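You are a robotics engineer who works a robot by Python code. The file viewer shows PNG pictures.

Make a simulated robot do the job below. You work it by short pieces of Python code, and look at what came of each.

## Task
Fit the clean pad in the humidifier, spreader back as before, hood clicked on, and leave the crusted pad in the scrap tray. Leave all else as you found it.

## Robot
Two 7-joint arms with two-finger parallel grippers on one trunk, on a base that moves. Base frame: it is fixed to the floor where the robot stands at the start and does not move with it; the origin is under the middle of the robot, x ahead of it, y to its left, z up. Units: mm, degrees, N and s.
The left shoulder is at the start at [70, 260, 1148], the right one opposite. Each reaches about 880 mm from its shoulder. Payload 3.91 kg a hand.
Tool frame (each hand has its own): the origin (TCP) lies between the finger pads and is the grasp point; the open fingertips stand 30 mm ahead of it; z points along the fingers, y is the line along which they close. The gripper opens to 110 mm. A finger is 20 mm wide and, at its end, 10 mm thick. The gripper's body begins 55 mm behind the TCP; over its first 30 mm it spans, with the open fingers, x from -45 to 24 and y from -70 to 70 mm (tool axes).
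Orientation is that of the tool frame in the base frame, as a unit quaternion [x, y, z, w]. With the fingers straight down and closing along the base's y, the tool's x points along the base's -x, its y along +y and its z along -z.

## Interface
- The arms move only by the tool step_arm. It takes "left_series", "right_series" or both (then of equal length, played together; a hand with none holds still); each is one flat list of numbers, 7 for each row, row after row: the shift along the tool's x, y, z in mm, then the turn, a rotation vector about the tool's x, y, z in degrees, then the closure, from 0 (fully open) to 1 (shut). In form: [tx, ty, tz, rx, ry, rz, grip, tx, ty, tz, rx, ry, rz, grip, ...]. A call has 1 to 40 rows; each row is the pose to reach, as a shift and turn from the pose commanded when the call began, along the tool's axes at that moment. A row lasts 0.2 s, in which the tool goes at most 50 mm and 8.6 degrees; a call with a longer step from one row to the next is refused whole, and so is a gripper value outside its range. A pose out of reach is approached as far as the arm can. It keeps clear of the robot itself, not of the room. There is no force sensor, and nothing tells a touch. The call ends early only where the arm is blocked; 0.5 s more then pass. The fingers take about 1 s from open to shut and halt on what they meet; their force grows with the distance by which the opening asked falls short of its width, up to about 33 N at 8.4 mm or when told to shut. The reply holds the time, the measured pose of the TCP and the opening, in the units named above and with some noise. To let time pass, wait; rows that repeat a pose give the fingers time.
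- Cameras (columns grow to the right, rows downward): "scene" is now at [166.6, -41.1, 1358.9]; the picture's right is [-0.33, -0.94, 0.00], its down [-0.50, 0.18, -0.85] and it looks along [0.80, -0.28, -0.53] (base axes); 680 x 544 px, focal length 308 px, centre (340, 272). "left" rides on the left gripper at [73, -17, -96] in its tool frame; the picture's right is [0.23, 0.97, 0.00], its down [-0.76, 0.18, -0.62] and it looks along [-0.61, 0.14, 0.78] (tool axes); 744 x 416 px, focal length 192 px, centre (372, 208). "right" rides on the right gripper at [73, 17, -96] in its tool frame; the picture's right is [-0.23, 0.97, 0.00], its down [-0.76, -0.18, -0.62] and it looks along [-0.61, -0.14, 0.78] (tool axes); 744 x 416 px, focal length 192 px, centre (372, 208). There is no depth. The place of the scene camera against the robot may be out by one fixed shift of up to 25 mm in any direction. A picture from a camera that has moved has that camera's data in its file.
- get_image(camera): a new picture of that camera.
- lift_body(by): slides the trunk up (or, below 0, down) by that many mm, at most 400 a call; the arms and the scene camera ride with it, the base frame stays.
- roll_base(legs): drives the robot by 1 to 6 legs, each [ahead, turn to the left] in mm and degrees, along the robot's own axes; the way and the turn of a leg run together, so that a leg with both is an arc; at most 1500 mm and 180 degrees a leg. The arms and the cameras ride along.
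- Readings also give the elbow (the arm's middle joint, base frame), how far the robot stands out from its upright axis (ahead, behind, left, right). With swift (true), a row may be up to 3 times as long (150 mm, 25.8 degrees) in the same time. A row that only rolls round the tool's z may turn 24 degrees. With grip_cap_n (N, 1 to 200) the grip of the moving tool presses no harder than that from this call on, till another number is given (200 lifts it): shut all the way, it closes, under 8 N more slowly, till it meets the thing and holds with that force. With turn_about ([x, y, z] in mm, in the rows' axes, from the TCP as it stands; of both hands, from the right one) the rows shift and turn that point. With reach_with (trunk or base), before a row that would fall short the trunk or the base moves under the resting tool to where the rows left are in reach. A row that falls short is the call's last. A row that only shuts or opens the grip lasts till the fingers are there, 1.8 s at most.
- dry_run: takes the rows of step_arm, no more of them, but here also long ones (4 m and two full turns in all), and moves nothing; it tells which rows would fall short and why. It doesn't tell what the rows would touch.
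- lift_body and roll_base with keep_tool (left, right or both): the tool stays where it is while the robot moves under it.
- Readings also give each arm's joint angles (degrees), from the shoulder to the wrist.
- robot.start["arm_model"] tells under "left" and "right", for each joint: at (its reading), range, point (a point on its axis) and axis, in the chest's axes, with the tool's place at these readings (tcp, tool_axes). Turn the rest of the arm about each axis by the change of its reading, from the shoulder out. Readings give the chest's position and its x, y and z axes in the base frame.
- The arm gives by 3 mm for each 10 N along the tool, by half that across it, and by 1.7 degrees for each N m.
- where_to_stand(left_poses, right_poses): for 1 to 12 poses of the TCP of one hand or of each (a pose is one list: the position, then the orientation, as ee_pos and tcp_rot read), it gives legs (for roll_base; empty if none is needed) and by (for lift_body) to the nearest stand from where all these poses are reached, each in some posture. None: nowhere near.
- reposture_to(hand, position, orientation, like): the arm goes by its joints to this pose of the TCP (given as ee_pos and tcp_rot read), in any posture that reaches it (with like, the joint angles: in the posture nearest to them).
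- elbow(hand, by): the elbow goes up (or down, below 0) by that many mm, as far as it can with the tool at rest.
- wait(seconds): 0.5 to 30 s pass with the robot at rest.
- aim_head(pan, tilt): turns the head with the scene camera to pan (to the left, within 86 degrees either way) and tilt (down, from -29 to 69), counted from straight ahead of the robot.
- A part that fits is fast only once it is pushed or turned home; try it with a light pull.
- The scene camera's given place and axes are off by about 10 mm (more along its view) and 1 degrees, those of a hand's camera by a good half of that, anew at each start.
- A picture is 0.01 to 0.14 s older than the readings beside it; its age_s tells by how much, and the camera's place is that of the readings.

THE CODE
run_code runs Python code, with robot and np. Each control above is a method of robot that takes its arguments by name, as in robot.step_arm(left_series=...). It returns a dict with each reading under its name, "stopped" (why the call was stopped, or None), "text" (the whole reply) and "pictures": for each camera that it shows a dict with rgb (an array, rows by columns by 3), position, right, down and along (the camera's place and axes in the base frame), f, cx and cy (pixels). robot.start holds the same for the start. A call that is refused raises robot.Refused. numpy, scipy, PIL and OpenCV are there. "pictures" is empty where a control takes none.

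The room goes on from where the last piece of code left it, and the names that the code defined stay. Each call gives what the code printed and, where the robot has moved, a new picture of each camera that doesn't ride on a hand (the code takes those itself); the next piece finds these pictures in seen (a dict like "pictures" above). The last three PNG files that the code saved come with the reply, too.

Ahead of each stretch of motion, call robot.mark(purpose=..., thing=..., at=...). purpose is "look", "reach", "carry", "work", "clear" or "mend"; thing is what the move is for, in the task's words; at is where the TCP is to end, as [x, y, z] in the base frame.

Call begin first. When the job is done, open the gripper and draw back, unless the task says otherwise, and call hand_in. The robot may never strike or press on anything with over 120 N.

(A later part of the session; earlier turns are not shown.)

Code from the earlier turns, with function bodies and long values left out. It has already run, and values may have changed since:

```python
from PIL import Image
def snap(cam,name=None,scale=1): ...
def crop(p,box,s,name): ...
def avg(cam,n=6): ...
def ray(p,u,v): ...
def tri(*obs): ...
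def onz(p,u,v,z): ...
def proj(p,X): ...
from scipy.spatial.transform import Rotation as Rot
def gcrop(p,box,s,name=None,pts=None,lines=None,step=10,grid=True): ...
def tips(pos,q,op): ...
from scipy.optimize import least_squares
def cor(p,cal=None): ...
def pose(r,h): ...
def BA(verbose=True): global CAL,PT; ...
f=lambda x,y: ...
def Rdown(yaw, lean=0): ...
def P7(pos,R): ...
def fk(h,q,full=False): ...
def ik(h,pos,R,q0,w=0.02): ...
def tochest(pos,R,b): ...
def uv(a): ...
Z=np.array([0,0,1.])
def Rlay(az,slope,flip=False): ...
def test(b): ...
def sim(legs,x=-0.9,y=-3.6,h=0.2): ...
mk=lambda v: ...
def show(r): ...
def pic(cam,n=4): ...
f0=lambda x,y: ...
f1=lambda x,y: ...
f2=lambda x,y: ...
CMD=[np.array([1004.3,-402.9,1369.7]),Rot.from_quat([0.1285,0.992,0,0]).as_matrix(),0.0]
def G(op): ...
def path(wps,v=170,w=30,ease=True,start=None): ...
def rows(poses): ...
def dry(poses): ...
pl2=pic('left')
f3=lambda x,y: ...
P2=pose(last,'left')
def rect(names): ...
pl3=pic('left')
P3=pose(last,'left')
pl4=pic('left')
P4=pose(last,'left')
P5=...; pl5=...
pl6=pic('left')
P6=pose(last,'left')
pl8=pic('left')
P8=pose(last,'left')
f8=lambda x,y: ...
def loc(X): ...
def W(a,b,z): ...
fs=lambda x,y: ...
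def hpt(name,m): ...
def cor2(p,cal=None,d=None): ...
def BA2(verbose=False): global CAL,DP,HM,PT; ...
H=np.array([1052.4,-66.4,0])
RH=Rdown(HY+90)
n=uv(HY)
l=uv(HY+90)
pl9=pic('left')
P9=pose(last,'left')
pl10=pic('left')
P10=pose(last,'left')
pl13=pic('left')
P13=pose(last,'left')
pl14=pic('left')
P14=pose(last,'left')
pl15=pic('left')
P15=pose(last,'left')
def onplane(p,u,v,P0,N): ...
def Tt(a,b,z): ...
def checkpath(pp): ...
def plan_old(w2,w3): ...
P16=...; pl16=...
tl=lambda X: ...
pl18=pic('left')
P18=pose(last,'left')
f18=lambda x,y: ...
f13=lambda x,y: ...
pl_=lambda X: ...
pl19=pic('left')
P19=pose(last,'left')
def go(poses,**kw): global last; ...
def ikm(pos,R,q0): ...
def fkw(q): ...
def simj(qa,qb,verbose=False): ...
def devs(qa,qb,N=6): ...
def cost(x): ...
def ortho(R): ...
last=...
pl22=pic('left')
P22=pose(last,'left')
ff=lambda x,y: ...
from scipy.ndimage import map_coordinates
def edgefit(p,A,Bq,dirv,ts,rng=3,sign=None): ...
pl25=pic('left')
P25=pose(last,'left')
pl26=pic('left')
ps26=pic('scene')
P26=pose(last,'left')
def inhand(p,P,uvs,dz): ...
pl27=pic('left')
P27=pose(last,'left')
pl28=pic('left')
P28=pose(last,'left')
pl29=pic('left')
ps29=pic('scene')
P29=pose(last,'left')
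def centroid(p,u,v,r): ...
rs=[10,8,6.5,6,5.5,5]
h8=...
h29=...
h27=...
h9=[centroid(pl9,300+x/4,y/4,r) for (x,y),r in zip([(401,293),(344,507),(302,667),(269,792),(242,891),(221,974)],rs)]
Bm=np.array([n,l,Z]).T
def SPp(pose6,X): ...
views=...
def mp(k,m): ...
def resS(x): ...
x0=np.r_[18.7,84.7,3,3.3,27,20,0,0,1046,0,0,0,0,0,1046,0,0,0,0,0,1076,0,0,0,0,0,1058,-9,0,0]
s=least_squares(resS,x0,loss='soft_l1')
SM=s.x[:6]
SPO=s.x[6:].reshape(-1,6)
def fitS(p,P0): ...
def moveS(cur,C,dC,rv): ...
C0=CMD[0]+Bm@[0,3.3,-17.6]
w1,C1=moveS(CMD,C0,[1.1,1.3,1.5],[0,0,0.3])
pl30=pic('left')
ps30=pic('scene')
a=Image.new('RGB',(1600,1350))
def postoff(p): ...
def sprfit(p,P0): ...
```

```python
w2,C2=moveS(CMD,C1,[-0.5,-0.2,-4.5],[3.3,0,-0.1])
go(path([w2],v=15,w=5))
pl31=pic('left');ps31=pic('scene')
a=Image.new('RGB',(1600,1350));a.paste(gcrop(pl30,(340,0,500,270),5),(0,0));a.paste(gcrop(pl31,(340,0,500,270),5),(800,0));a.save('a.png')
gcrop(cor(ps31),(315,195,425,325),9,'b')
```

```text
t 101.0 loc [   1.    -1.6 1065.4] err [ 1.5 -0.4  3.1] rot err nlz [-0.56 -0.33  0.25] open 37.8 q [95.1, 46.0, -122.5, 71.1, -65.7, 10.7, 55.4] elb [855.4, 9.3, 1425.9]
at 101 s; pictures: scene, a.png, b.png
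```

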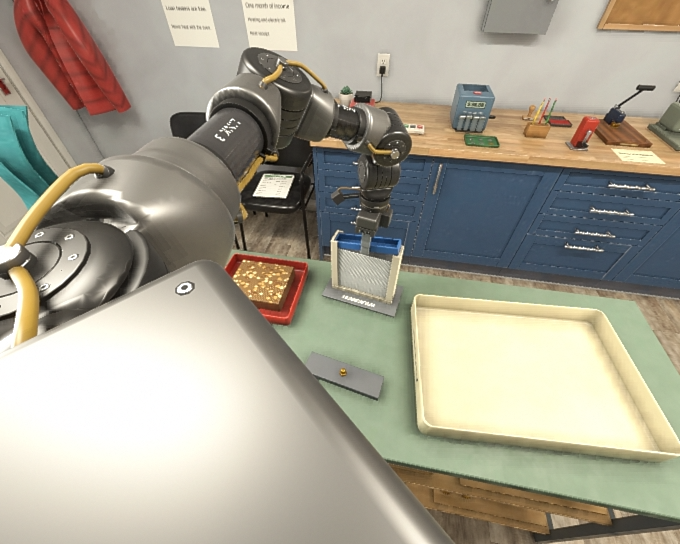

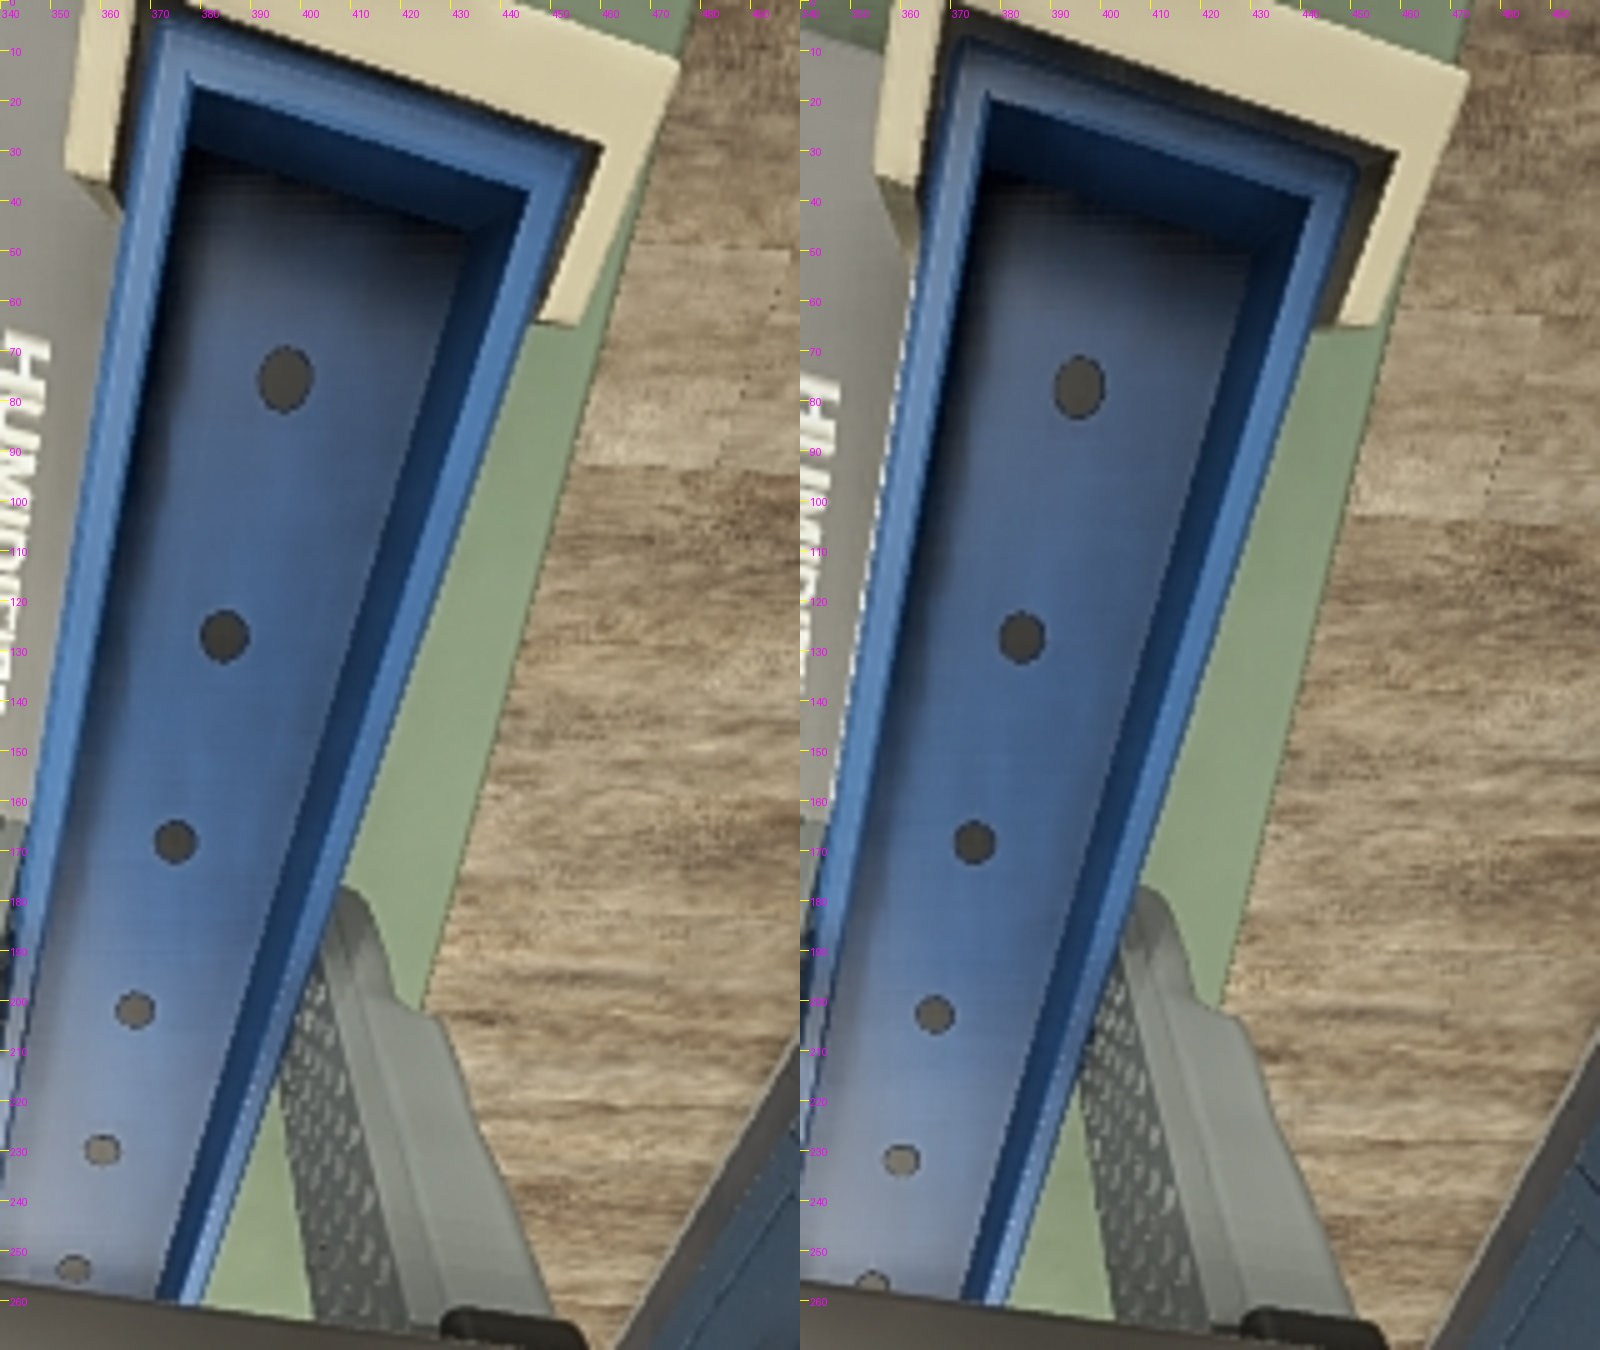

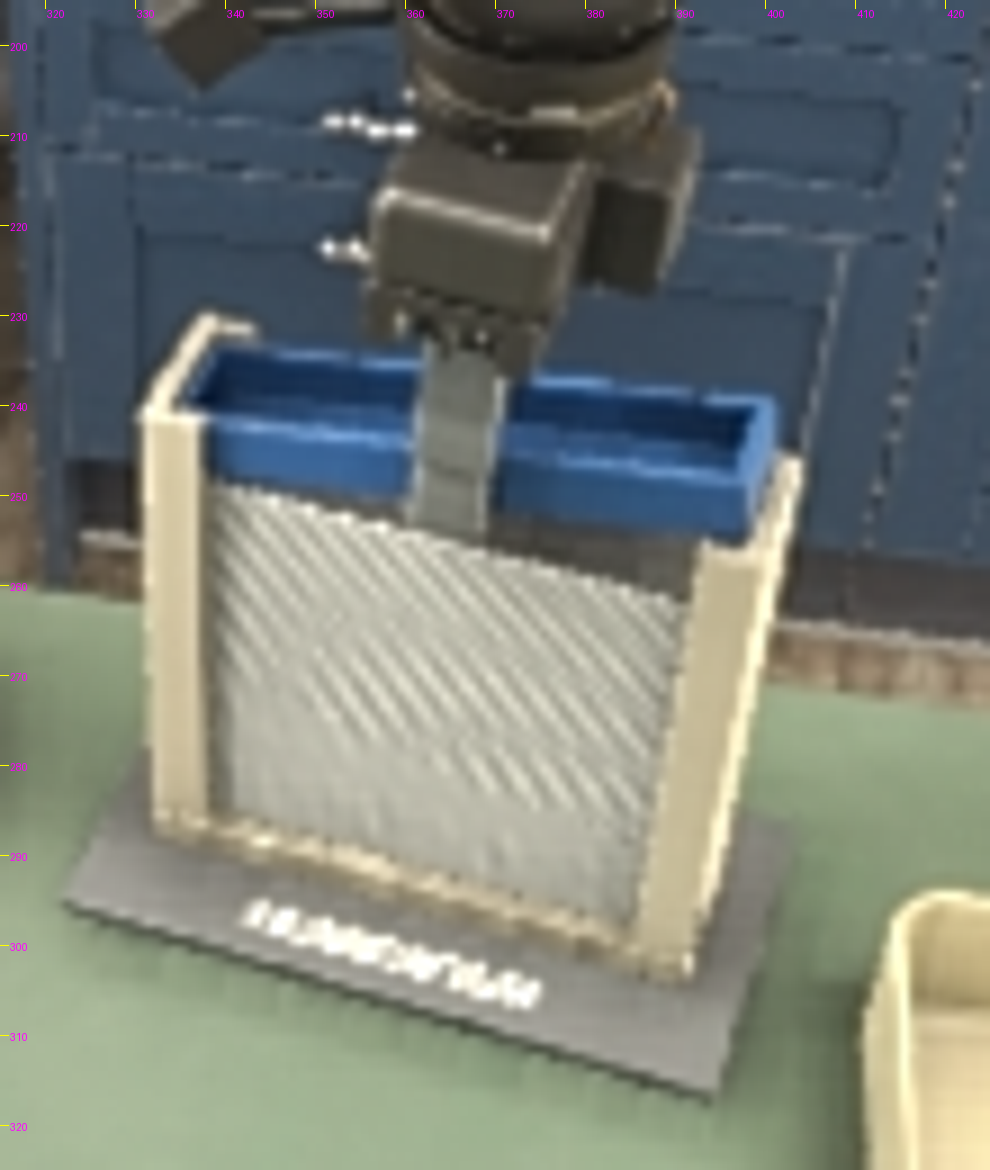

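```python
def edgecol(p,A,Bq,dirv,ts,rng,sign):
    rgb=p['rgb'].astype(float);g=(rgb[...,2]-rgb[...,0])/(rgb.sum(2)+30);out=[]
    for t in ts:
        X=A+(Bq-A)*t;ds=np.arange(-rng,rng+.01,.05);uvs=np.array([proj(p,X+dirv*d) for d in ds])
        I=map_coordinates(g,[uvs[:,1]-.5,uvs[:,0]-.5],order=1);lo,hi=I[:8].mean(),I[-8:].mean()
        fr=np.clip((I-lo)/(hi-lo),0,1);out.append(rng-fr.mean()*2*rng)
    return np.array(out)
def edges(p,zc,tilt,c=None):
    c=c or cor(p);ls=np.linspace(65,5,13);res=[]
    for sgn in(-1,1):
        zz=lambda b:zc+b*np.tan(np.radians(tilt))
        e=edgecol(c,W(sgn*18.6,65,zz(65)),W(sgn*18.6,5,zz(5)),n,np.linspace(0,1,13),2.5,0);k=np.polyfit(ls,e,1)
        res.append(k);print('  ',sgn,e.round(1),'at +80:',np.polyval(k,80).round(2),'at -80:',np.polyval(k,-80).round(2),'yaw',round(-np.degrees(k[0]),2))
for nm,p,zc,t in (('9',pl9,1045.9,0),('27',pl27,1075.1,0),('29',pl29,1060,-9.3),('30',pl30,1061.3,-9.3),('31',pl31,1059.8,-9.3)):
    print(nm);edges(p,zc,t);
    if nm!='27': postoff(p)
print('8');edges(pl8,1045.7,0,cor2(pl8))
a=Image.new('RGB',(1500,1000))
for i,p in enumerate((ps26,ps29,ps30,ps31)):
    a.paste(gcrop(p,(382,230,412,265),12,step=5),(i*370,0));a.paste(gcrop(p,(325,220,355,255),12,step=5),(i*370,450))
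a.save('a.png')
```

```text
9
   -1 [1.6 1.6 1.5 1.4 1.4 1.5 1.4 1.4 1.2 1.3 0.8 0.7 0.9] at +80: 1.91 at -80: -0.29 yaw -0.79
   1 [0.8 0.7 0.7 0.7 0.7 0.7 0.6 0.6 0.6 0.4 0.3 0.1 0.2] at +80: 1.04 at -80: -0.68 yaw -0.62
l outer [-1.9 -0.5  0.9] l inner [2.  1.9 1.9] n far [1.3 1.2 1.3] n near [0.8 0.8 0.8] plate yaw -0.01 off 0.64
27
   -1 [-0.9 -0.9 -0.9 -1.  -0.8 -1.  -1.  -0.9 -1.  -0.9 -1.2 -1.4 -1.6] at +80: -0.63 at -80: -2.08 yaw -0.52
   1 [-0.5 -0.6 -0.6 -0.6 -0.6 -0.7 -0.7 -0.6 -0.6 -0.6 -0.2 -0.2 -0.1] at +80: -0.8 at -80: 0.22 yaw 0.36
29
   -1 [-0.8 -0.7 -0.8 -0.7 -0.6 -0.7 -0.7 -0.7 -0.7 -0.7 -1.1 -1.2 -1.1] at +80: -0.52 at -80: -1.57 yaw -0.37
   1 [ 0.2  0.2  0.1  0.1  0.  -0.1 -0.1 -0.1 -0.1 -0.2  0.   0.  -0. ] at +80: 0.18 at -80: -0.48 yaw -0.24
l outer [-0.7  0.9  2.2] l inner [1.4 1.3 1.4] n far [0.8 0.9 0.8] n near [0.4 0.3 0.2] plate yaw -0.04 off 0.26
30
   -1 [0.3 0.3 0.4 0.4 0.5 0.6 0.5 0.7 0.7 0.7 0.3 0.2 0.2] at +80: 0.46 at -80: 0.4 yaw -0.02
   1 [0.7 0.6 0.8 0.6 0.5 0.5 0.5 0.5 0.6 0.4 0.7 0.4 0.2] at +80: 0.78 at -80: -0.1 yaw -0.31
l outer [0.6 1.7 1.3] l inner [1.4 1.4 1.3] n far [0.5 0.5 0.7] n near [0.3 0.2 0.1] plate yaw -0.08 off 0.01
31
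   -1 [-0.7 -0.7 -0.7 -0.6 -0.5 -0.5 -0.4 -0.5 -0.4 -0.5 -0.9 -1.1 -0.9] at +80: -0.48 at -80: -1.04 yaw -0.2
   1 [-0.1 -0.1 -0.1 -0.1  0.  -0.   0.   0.   0.   0.   0.3  0.4  0.3] at +80: -0.29 at -80: 0.96 yaw 0.45
l outer [1.3 1.3 1.4] l inner [1.4 1.5 1.5] n far [-0.1 -0.2  0. ] n near [-0.6 -0.7 -0.5] plate yaw 0.28 off -0.31
8
   -1 [-0.8 -0.8 -0.7 -0.7 -0.8 -0.8 -0.8 -0.7 -0.7 -0.7 -0.9 -1.  -0.9] at +80: -0.7 at -80: -1.02 yaw -0.11
   1 [0.2 0.2 0.2 0.2 0.2 0.3 0.3 0.2 0.3 0.3 0.3 0.3 0.4] at +80: 0.14 at -80: 0.62 yaw 0.17
at 101 s; pictures: a.png
```

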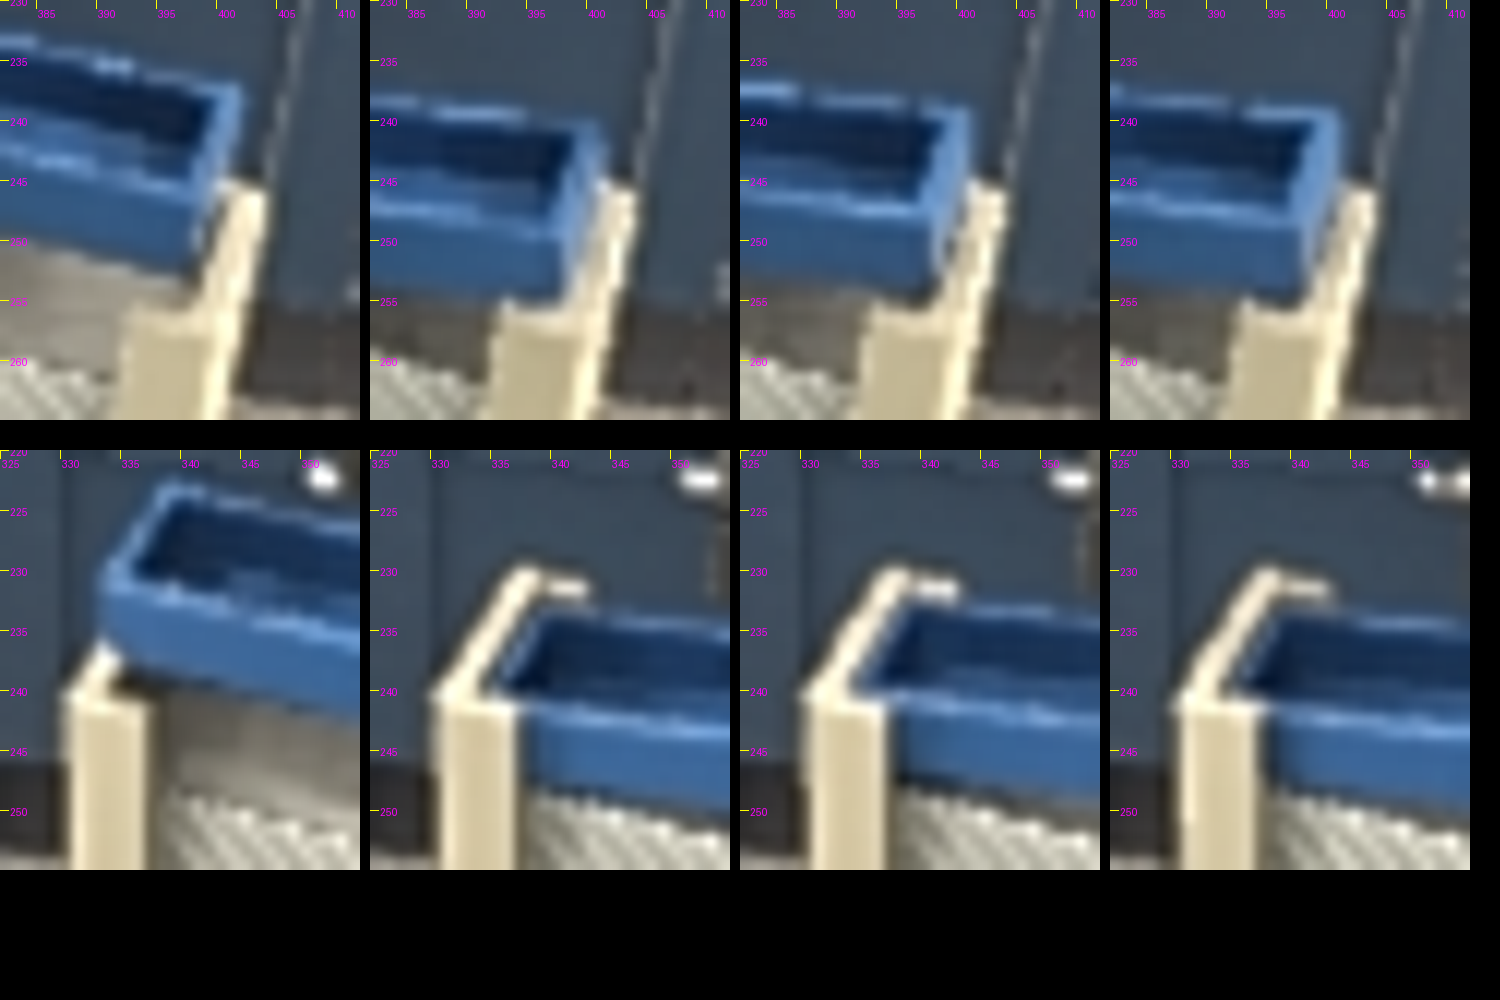

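```python
def fullfit(p,P0,corners):
    c=cor(p);hs=[centroid(p,*proj(c,SPp(P0,[0,(2.5-j)*SM[4],-SM[5]])),rs[j]) for j in range(5)]
    def f(P):
        r=[]
        for j,uvh in enumerate(hs): r+=list((proj(c,SPp(P,[0,(2.5-j)*SM[4],-SM[5]]))-uvh)/0.2)
        for uvc,k in corners: r+=list((proj(c,SPp(P,mp(k,SM)))-uvc)/0.5)
        return np.r_[r,P[4]/0.3]
    P=least_squares(f,P0).x
    print(P.round(2),'TL',loc(SPp(P,[0,84.66,0])),'BR',loc(SPp(P,[0,-84.66,-21])),'BL',loc(SPp(P,[0,84.66,-21])));return P
P29f=fullfit(pl29,SPO[3],[((378,16),'iNL'),((446.4,38.4),'iFL'),((456.6,30),'oFL')])
P30f=fullfit(pl30,SPO[3]+[1.5,1.3,1.3,0,0,0],[((378,16),'iNL'),((446.4,38.4),'iFL'),((456.6,30),'oFL')])
P31f=fullfit(pl31,SPO[3]+[0,1.3,0,0,0,0],[((377.6,19),'iNL'),((442.8,40),'iFL'),((452,32.6),'oFL')])
a=Image.new('RGB',(1500,1400))
for i,p in enumerate((pl9,pl30,pl31)):
    q=dict(p);q['rgb']=(255*(p['rgb']/255.)**0.55).astype(np.uint8);a.paste(gcrop(q,(355,0,480,38 if 0 else 38),12),(0,i*465))
a.save('a.png')
```

```text
[  -0.51    2.07 1059.7    -8.43    0.06   -0.16] TL [  -0.3   85.8 1047.3] BR [  -0.8  -84.7 1051.3] BL [  -0.3   82.7 1026.5]
[   1.02    3.14 1060.98   -8.52    0.07    0.25] TL [   0.6   86.9 1048.4] BR [   1.4  -83.7 1052.8] BL [   0.6   83.8 1027.7]
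[   0.      3.18 1059.41   -9.17   -0.04    0.36] TL [  -0.5   86.8 1045.9] BR [   0.5  -83.7 1052.2] BL [  -0.5   83.4 1025.2]
at 101 s; pictures: a.png
```

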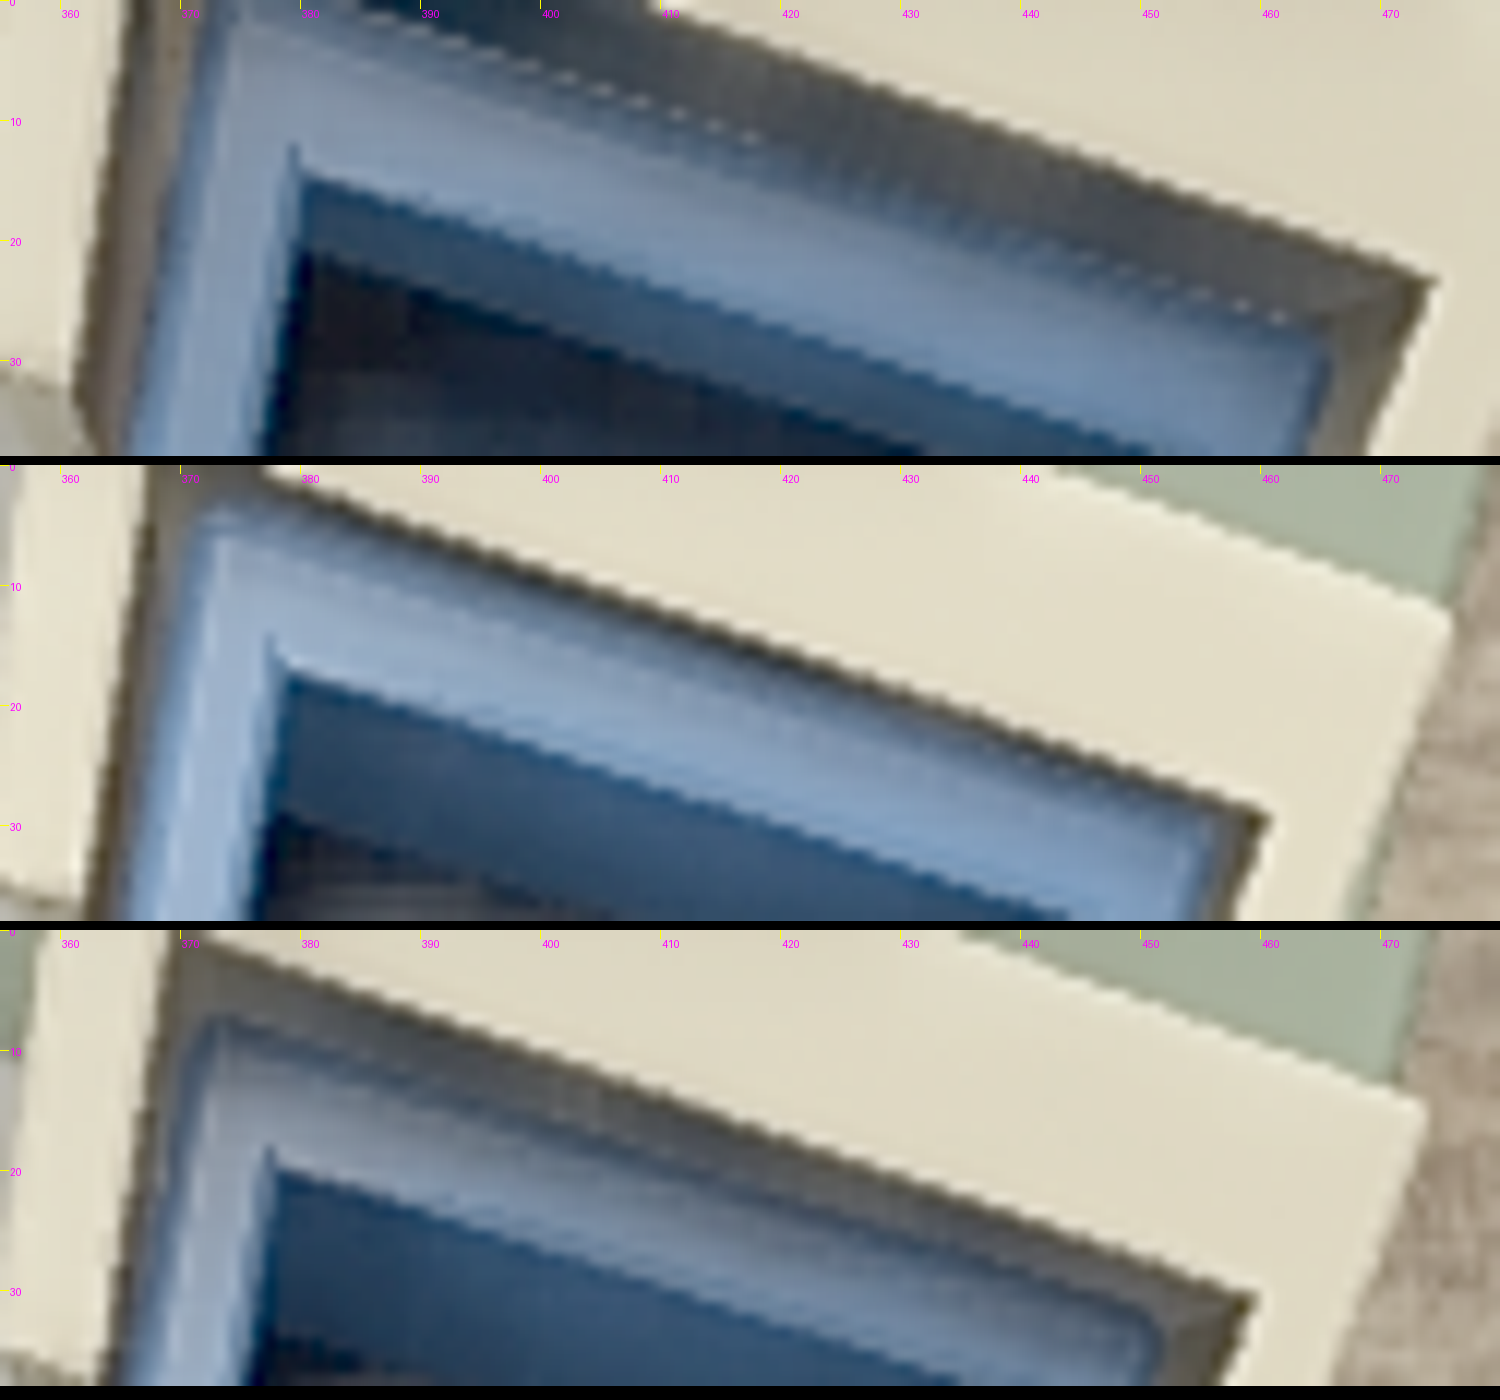

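```python
Pr=pose(last,'left')
So=H+Bm@P31f[:3];SR=Bm@Rot.from_rotvec(P31f[3:]*[1,0,0]+[0,0,0.3],degrees=True).as_matrix()
To=SR.T@(Pr[0]-So);TRr=SR.T@Pr[1]
print(To.round(1))
def toolfor(bl_l,br_z,tilt,nn=0.0,bias=(-0.5,0.7,0)):
    # bottom-left edge at l=bl_l (picture coordinates), bottom-right edge at height br_z
    Q=Rot.from_euler('x',tilt,degrees=True).as_matrix()
    c=np.array([nn,bl_l-(Q@[0,84.66,-24])[1],br_z-(Q@[0,-84.66,-24])[2]])
    return (H+Bm@(c+Q@To+bias),Bm@Q@TRr,1.0)
WL=86.1+1.4
wa=toolfor(83.6,1052,-9.0,0.3);wb=toolfor(85.2,1052,-4.5,0.3);wc=toolfor(WL+0.1,1051.8,-2.4,0.3)
for w in (CMD,wa,wb,wc): print(loc(w[0]),(Bm.T@Rot.from_matrix(w[1]@RH.T).as_rotvec(degrees=True)).round(2))
```

```text
[ 0.9 -5.6  5.2]
[  -0.6   -1.2 1062.3] [ 3.3  -0.01  0.2 ]
[   0.7   -0.3 1068.4] [ 2.91 -0.36  0.16]
[   0.7   -1.8 1074.9] [ 7.41 -0.36  0.15]
[   0.7   -0.7 1077.6] [ 9.51 -0.37  0.14]
at 101 s; pictures: none, as the robot has not moved
```

```python
pairs=[(pl2,P2),(pl3,P3),(pl4,P4),(pl5,P5),(pl6,P6),(pl8,P8),(pl9,P9),(pl10,P10),(pl13,P13),(pl14,P14),(pl15,P15),(pl16,P16),(pl18,P18),(pl19,P19),(pl22,P22),(pl25,P25),(pl26,P26),(pl27,P27),(pl28,P28),(pl29,P29)]
camM=lambda p:ortho(np.array([p['right'],p['down'],p['along']]).T)
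Rs=Rot.from_matrix([P[1].T@camM(p) for p,P in pairs]);Mtc=Rs.mean().as_matrix()
ts=np.array([P[1].T@(p['position']-P[0]) for p,P in pairs]);ttc=ts.mean(0);print(ttc.round(2),ts.std(0).round(2),(Rs*Rs.mean().inv()).as_rotvec(degrees=True).std(0).round(2))
def toolof(p): R=camM(p)@Mtc.T;return p['position']-R@ttc,R
for p in (pl26,pl27,pl29,pl30,pl31): o,R=toolof(p);print(loc(o),(Bm.T@Rot.from_matrix(R@RH.T).as_rotvec(degrees=True)).round(2))
Pr=toolof(pl31);To=SR.T@(Pr[0]-So);TRr=SR.T@Pr[1];print(To.round(2))
```

```text
[ 71.56 -16.74 -95.51] [0.92 0.73 0.74] [0.08 0.07 0.08]
[   1.2    1.5 1090.8] [-0.12  0.24 -0.09]
[  -0.6   -2.6 1087.1] [-0.14  0.17 -0.15]
[  -0.3   -1.4 1066.4] [-0.06  0.2  -0.12]
[   1.3   -0.4 1067.7] [-0.13  0.23  0.29]
[   0.1   -1.2 1066.1] [ 2.72 -0.3   0.47]
[ 0.02 -5.37  5.9 ]
at 101 s; pictures: none, as the robot has not moved
```

```python
def toolfor(bl_l,br_z,tilt,nn=0.0,bias=(-0.9,1.5,-0.5)):
    Q=Rot.from_euler('x',tilt,degrees=True).as_matrix()
    c=np.array([nn,bl_l-(Q@[0,84.66,-24])[1],br_z-(Q@[0,-84.66,-24])[2]])
    return (H+Bm@(c+Q@To+bias),Rot.from_rotvec(0.15*l,degrees=True).as_matrix()@Bm@Q@TRr,1.0)
wa=toolfor(82.0,1051.5,-9.0);wb=toolfor(83.8,1052,-4.5);wc=toolfor(86.4,1051.8,-2.4)
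for w in (CMD,wa,wb,wc): print(loc(w[0]),(Bm.T@Rot.from_matrix(w[1]@RH.T).as_rotvec(degrees=True)).round(2))
go(path([wa,wb,wc],v=15,w=6))
pl32=pic('left');ps32=pic('scene')
o,R=toolof(pl32);P0=np.r_[loc(o-R@TRr.T@To),-2.4,0,0]
hs=[centroid(pl32,*proj(cor(pl32),SPp(P0,[0,(2.5-j)*SM[4],-SM[5]])),rs[j]) for j in range(5)]
postoff(pl32)
P32f=fullfit(pl32,P0,[((377.6,19),'iNL'),((442.8,40),'iFL'),((452,32.6),'oFL')])
a=Image.new('RGB',(1600,1350));a.paste(gcrop(pl31,(340,0,500,270),5),(0,0));a.paste(gcrop(pl32,(340,0,500,270),5),(800,0));a.save('a.png')
gcrop(cor(ps32),(315,195,425,325),9,'b')
```

```text
[  -0.6   -1.2 1062.3] [ 3.3  -0.01  0.2 ]
[  -0.9   -0.7 1068.1] [ 2.89 -0.18  0.17]
[  -0.9   -2.1 1075.1] [ 7.39 -0.19  0.15]
[  -0.9   -0.8 1077.9] [ 9.49 -0.19  0.14]
t 103.4 loc [   0.7   -3.1 1077.5] err [ 1.6 -2.2 -0.4] rot err nlz [-0.31 -0.16 -0.07] open 37.8 q [96.6, 42.3, -124.2, 70.4, -71.0, 9.0, 56.9] elb [866.0, -12.5, 1434.7]
l outer [1.1 1.  0.9] l inner [2.5 2.4 2.6] n far [0.4 0.6 0.8] n near [0.4 0.1 0.2] plate yaw 0.18 off 0.69
[   0.49    2.83 1070.27   -2.58   -0.04   -0.02] TL [   0.5   87.4 1066.5] BR [   0.5  -82.7 1053.1] BL [   0.5   86.5 1045.5]
at 103 s; pictures: scene, a.png, b.png
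```

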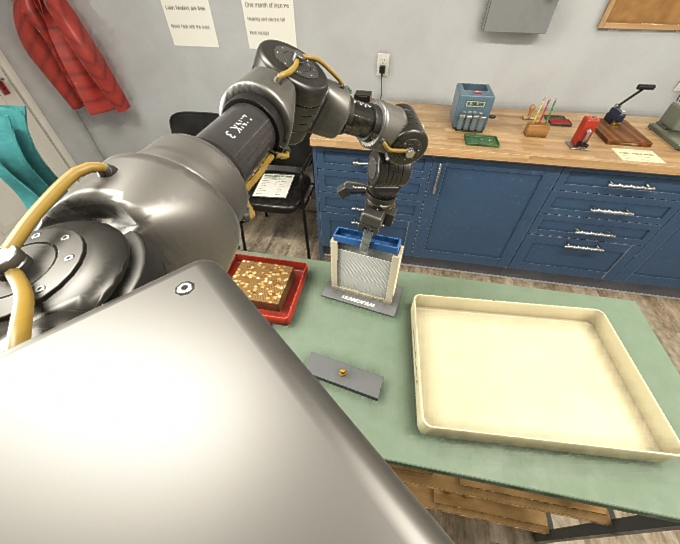

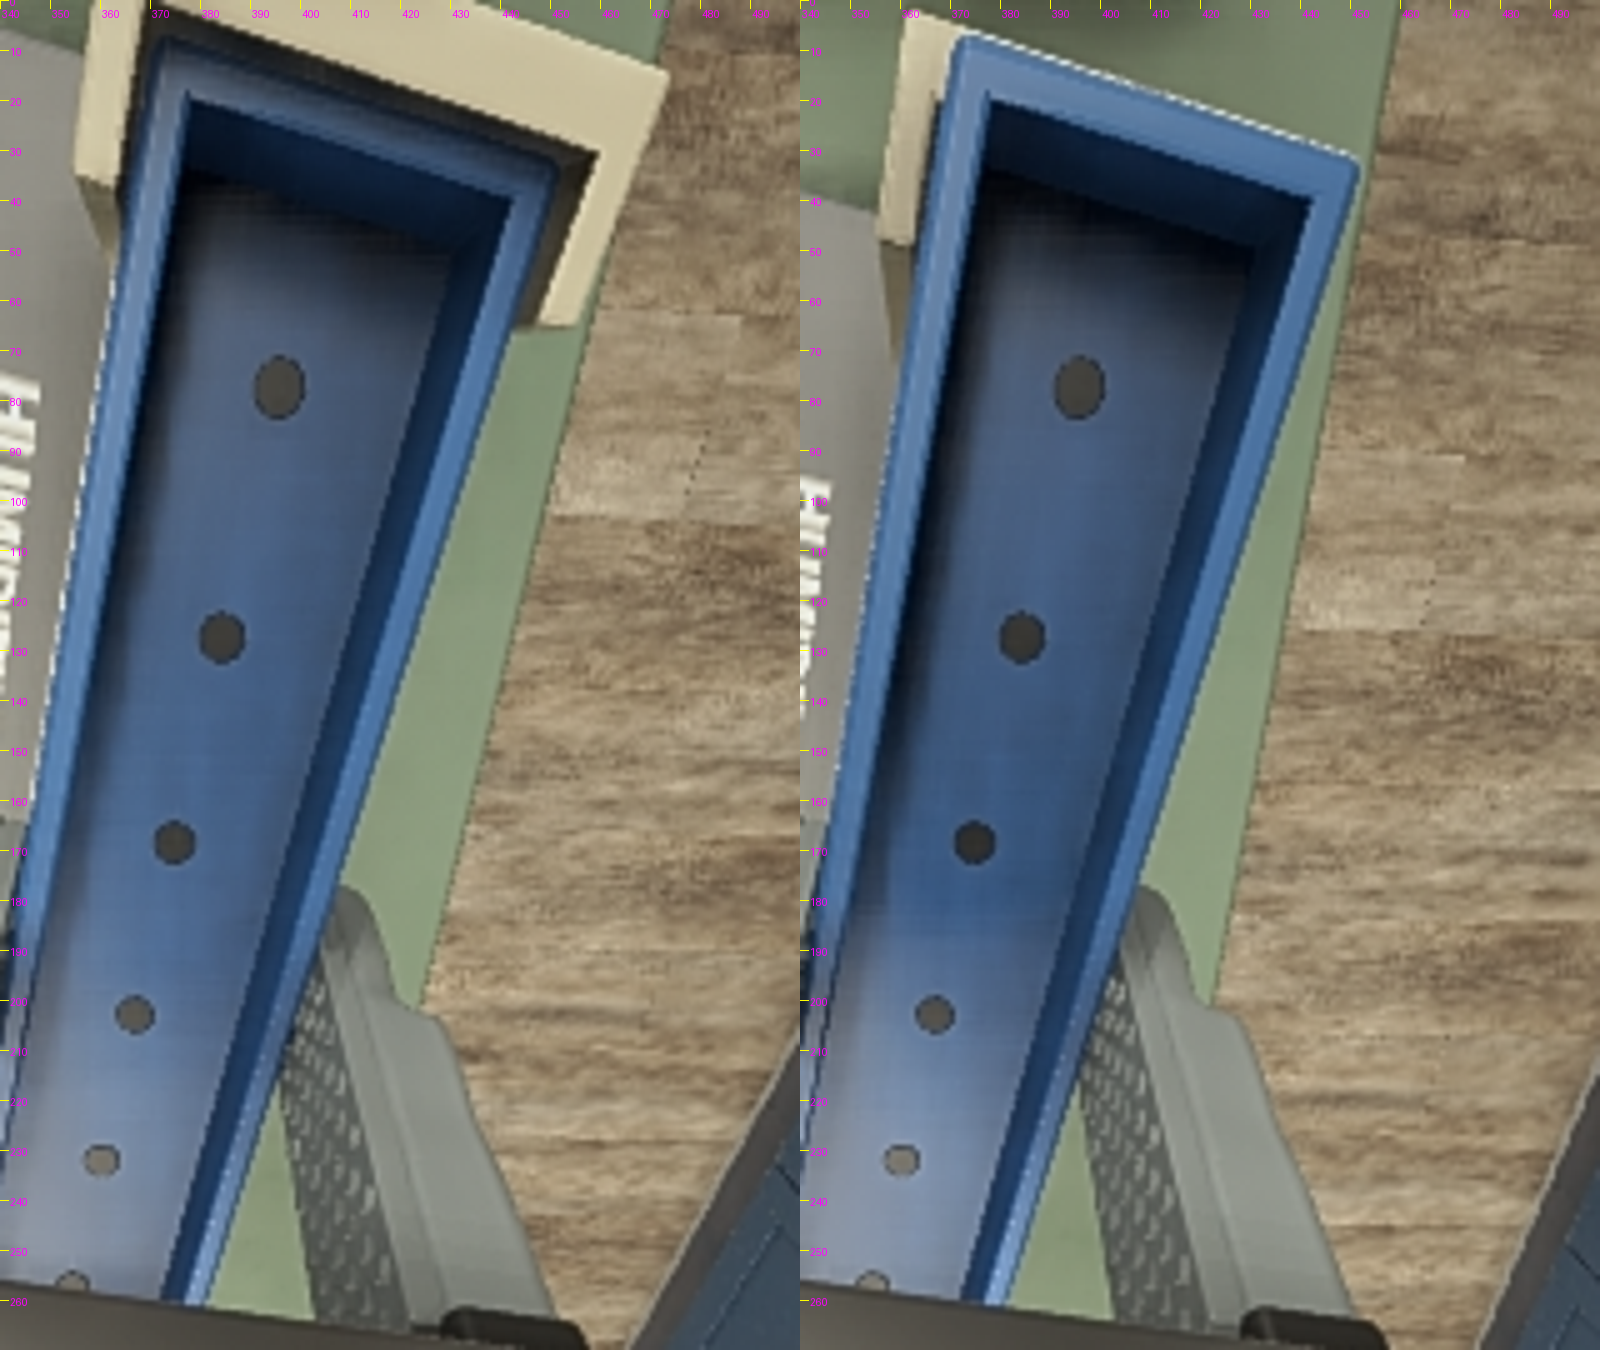

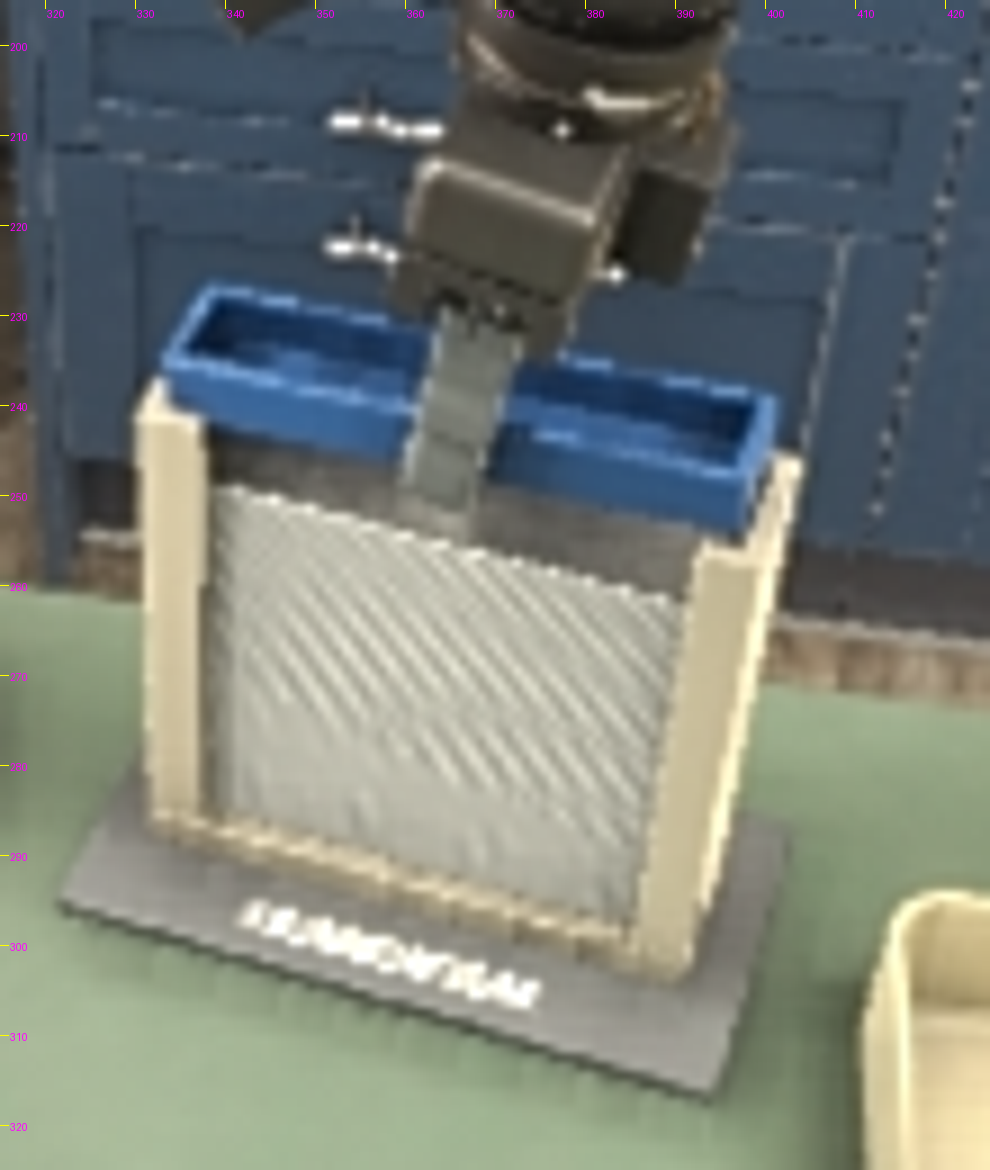

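```python
Cc=CMD[0]+Bm@[0,5.4,-17]
w3,C3=moveS(CMD,Cc,[0,0.2,-8],[0.6,0,0.1])
go(path([w3],v=12,w=5))
pl33=pic('left');ps33=pic('scene')
a=Image.new('RGB',(1600,1350));a.paste(gcrop(pl32,(340,0,500,270),5),(0,0));a.paste(gcrop(pl33,(340,0,500,270),5),(800,0));a.save('a.png')
gcrop(cor(ps33),(315,195,425,325),9,'b')
```

```text
t 104.9 loc [   0.6   -2.5 1070.1] err [ 1.5 -1.7  0.3] rot err nlz [ 0.01 -0.02 -0.23] open 37.8 q [95.7, 41.4, -124.4, 69.2, -71.0, 8.9, 56.8] elb [870.6, -17.1, 1430.1]
at 105 s; pictures: scene, a.png, b.png
```

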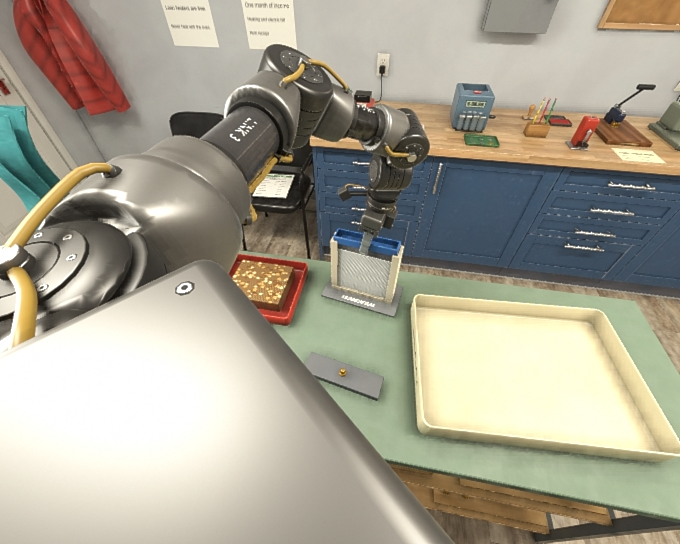

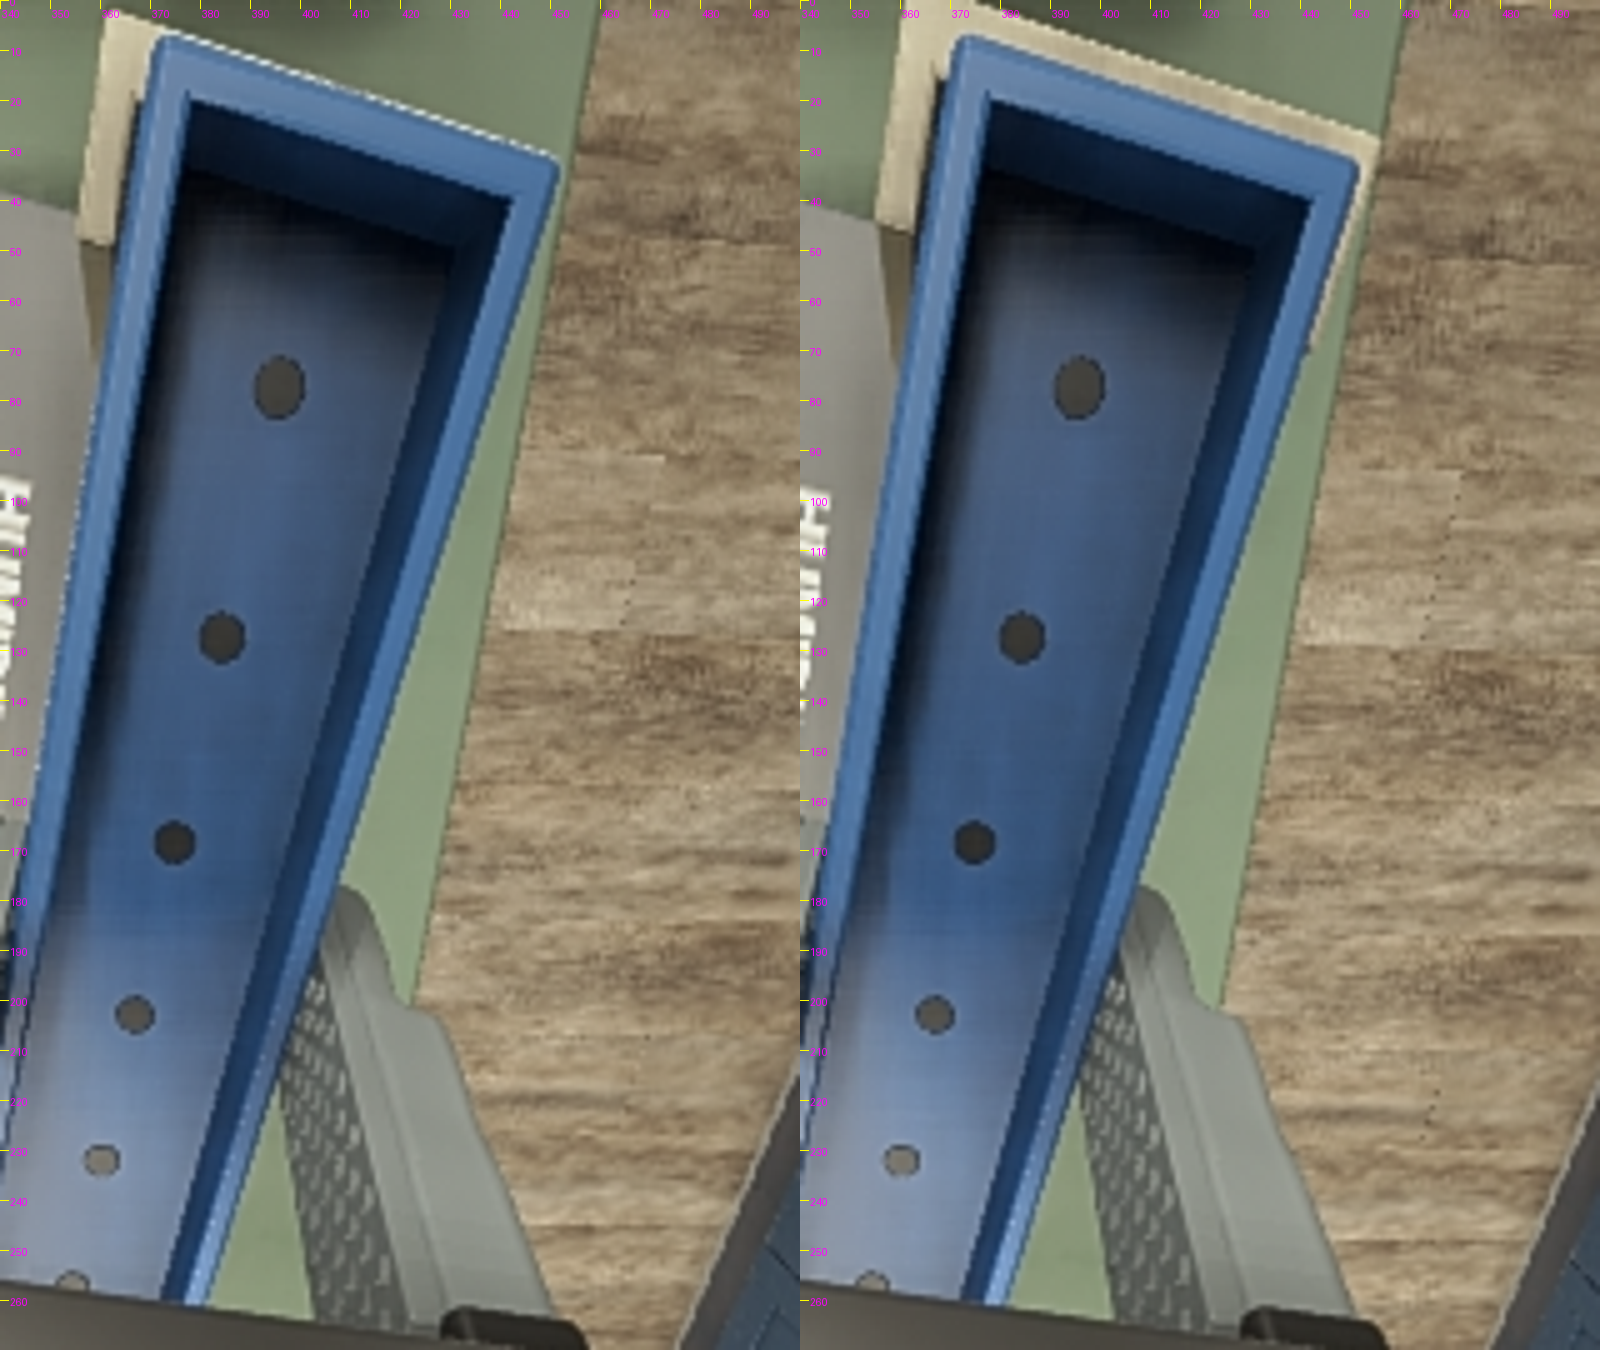

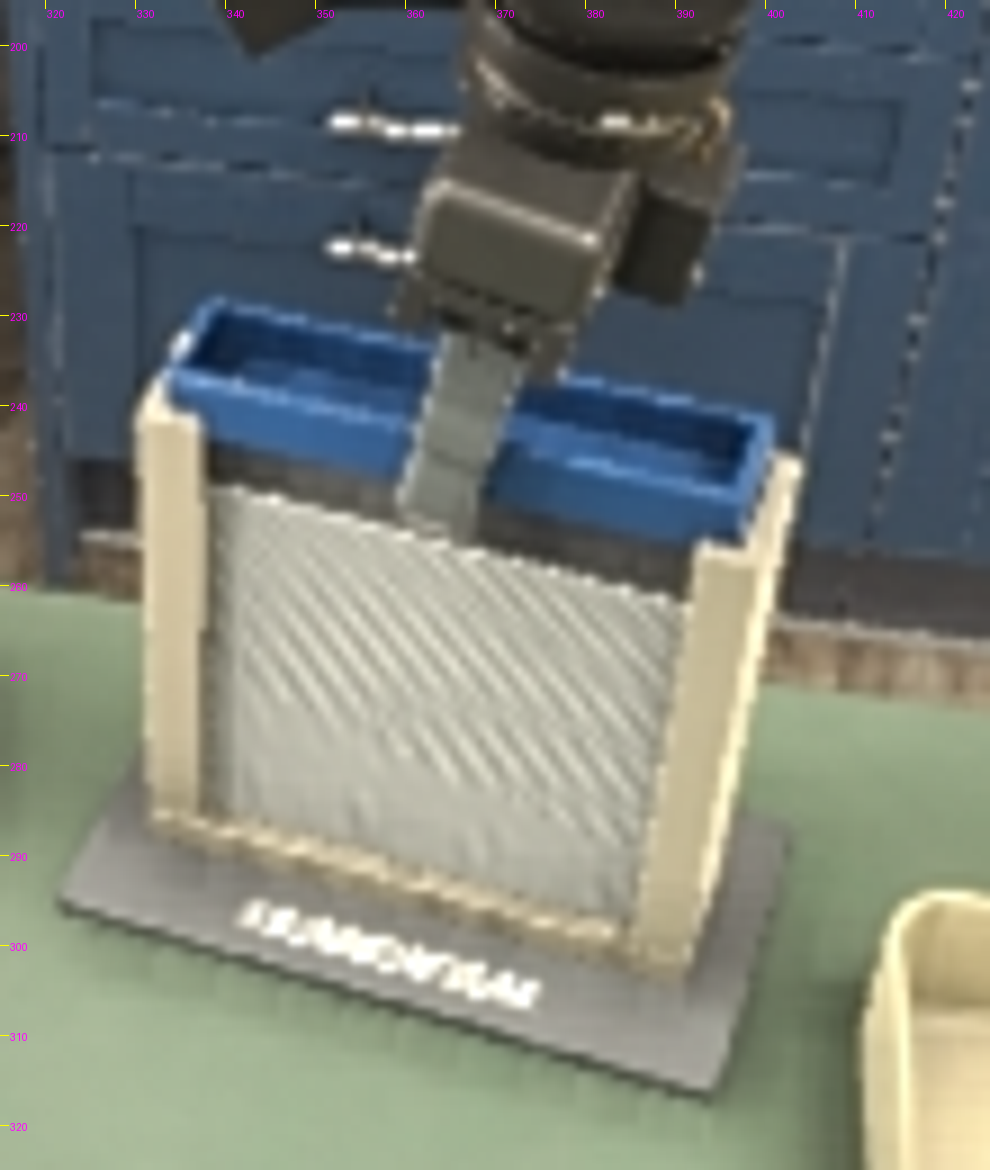

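```python
robot.mark(purpose='carry',thing='spreader',at=[1052,-68,1053])
w4,C4=moveS(CMD,C3,[-0.2,-0.8,-16.8],[1.7,0,0])
go(path([w4],v=20,w=5))
pl34=pic('left');ps34=pic('scene')
a=Image.new('RGB',(1600,1350));a.paste(gcrop(pl33,(340,0,500,270),5),(0,0));a.paste(gcrop(pl34,(340,0,500,270),5),(800,0));a.save('a.png')
gcrop(cor(ps34),(315,195,425,325),9,'b')
o,R=toolof(pl34);P0=np.r_[loc(o-R@TRr.T@To),0,0,0];fullfit(pl34,P0,[((377.6,19),'iNL'),((442.8,40),'iFL'),((452,32.6),'oFL')])
```

```text
t 106.8 loc [   0.8   -3.9 1053.7] err [ 1.9 -1.8  0.9] rot err nlz [-0.13  0.03 -0.04] open 37.8 q [93.4, 39.4, -125.8, 66.7, -69.4, 8.8, 57.2] elb [871.9, -30.0, 1420.4]
[  -0.75    2.39 1047.57   -0.18    0.      0.13] TL [  -0.9   87.1 1047.3] BR [  -0.6  -82.3 1026.8] BL [  -0.9   87.  1026.3]
at 107 s; pictures: scene, a.png, b.png
```

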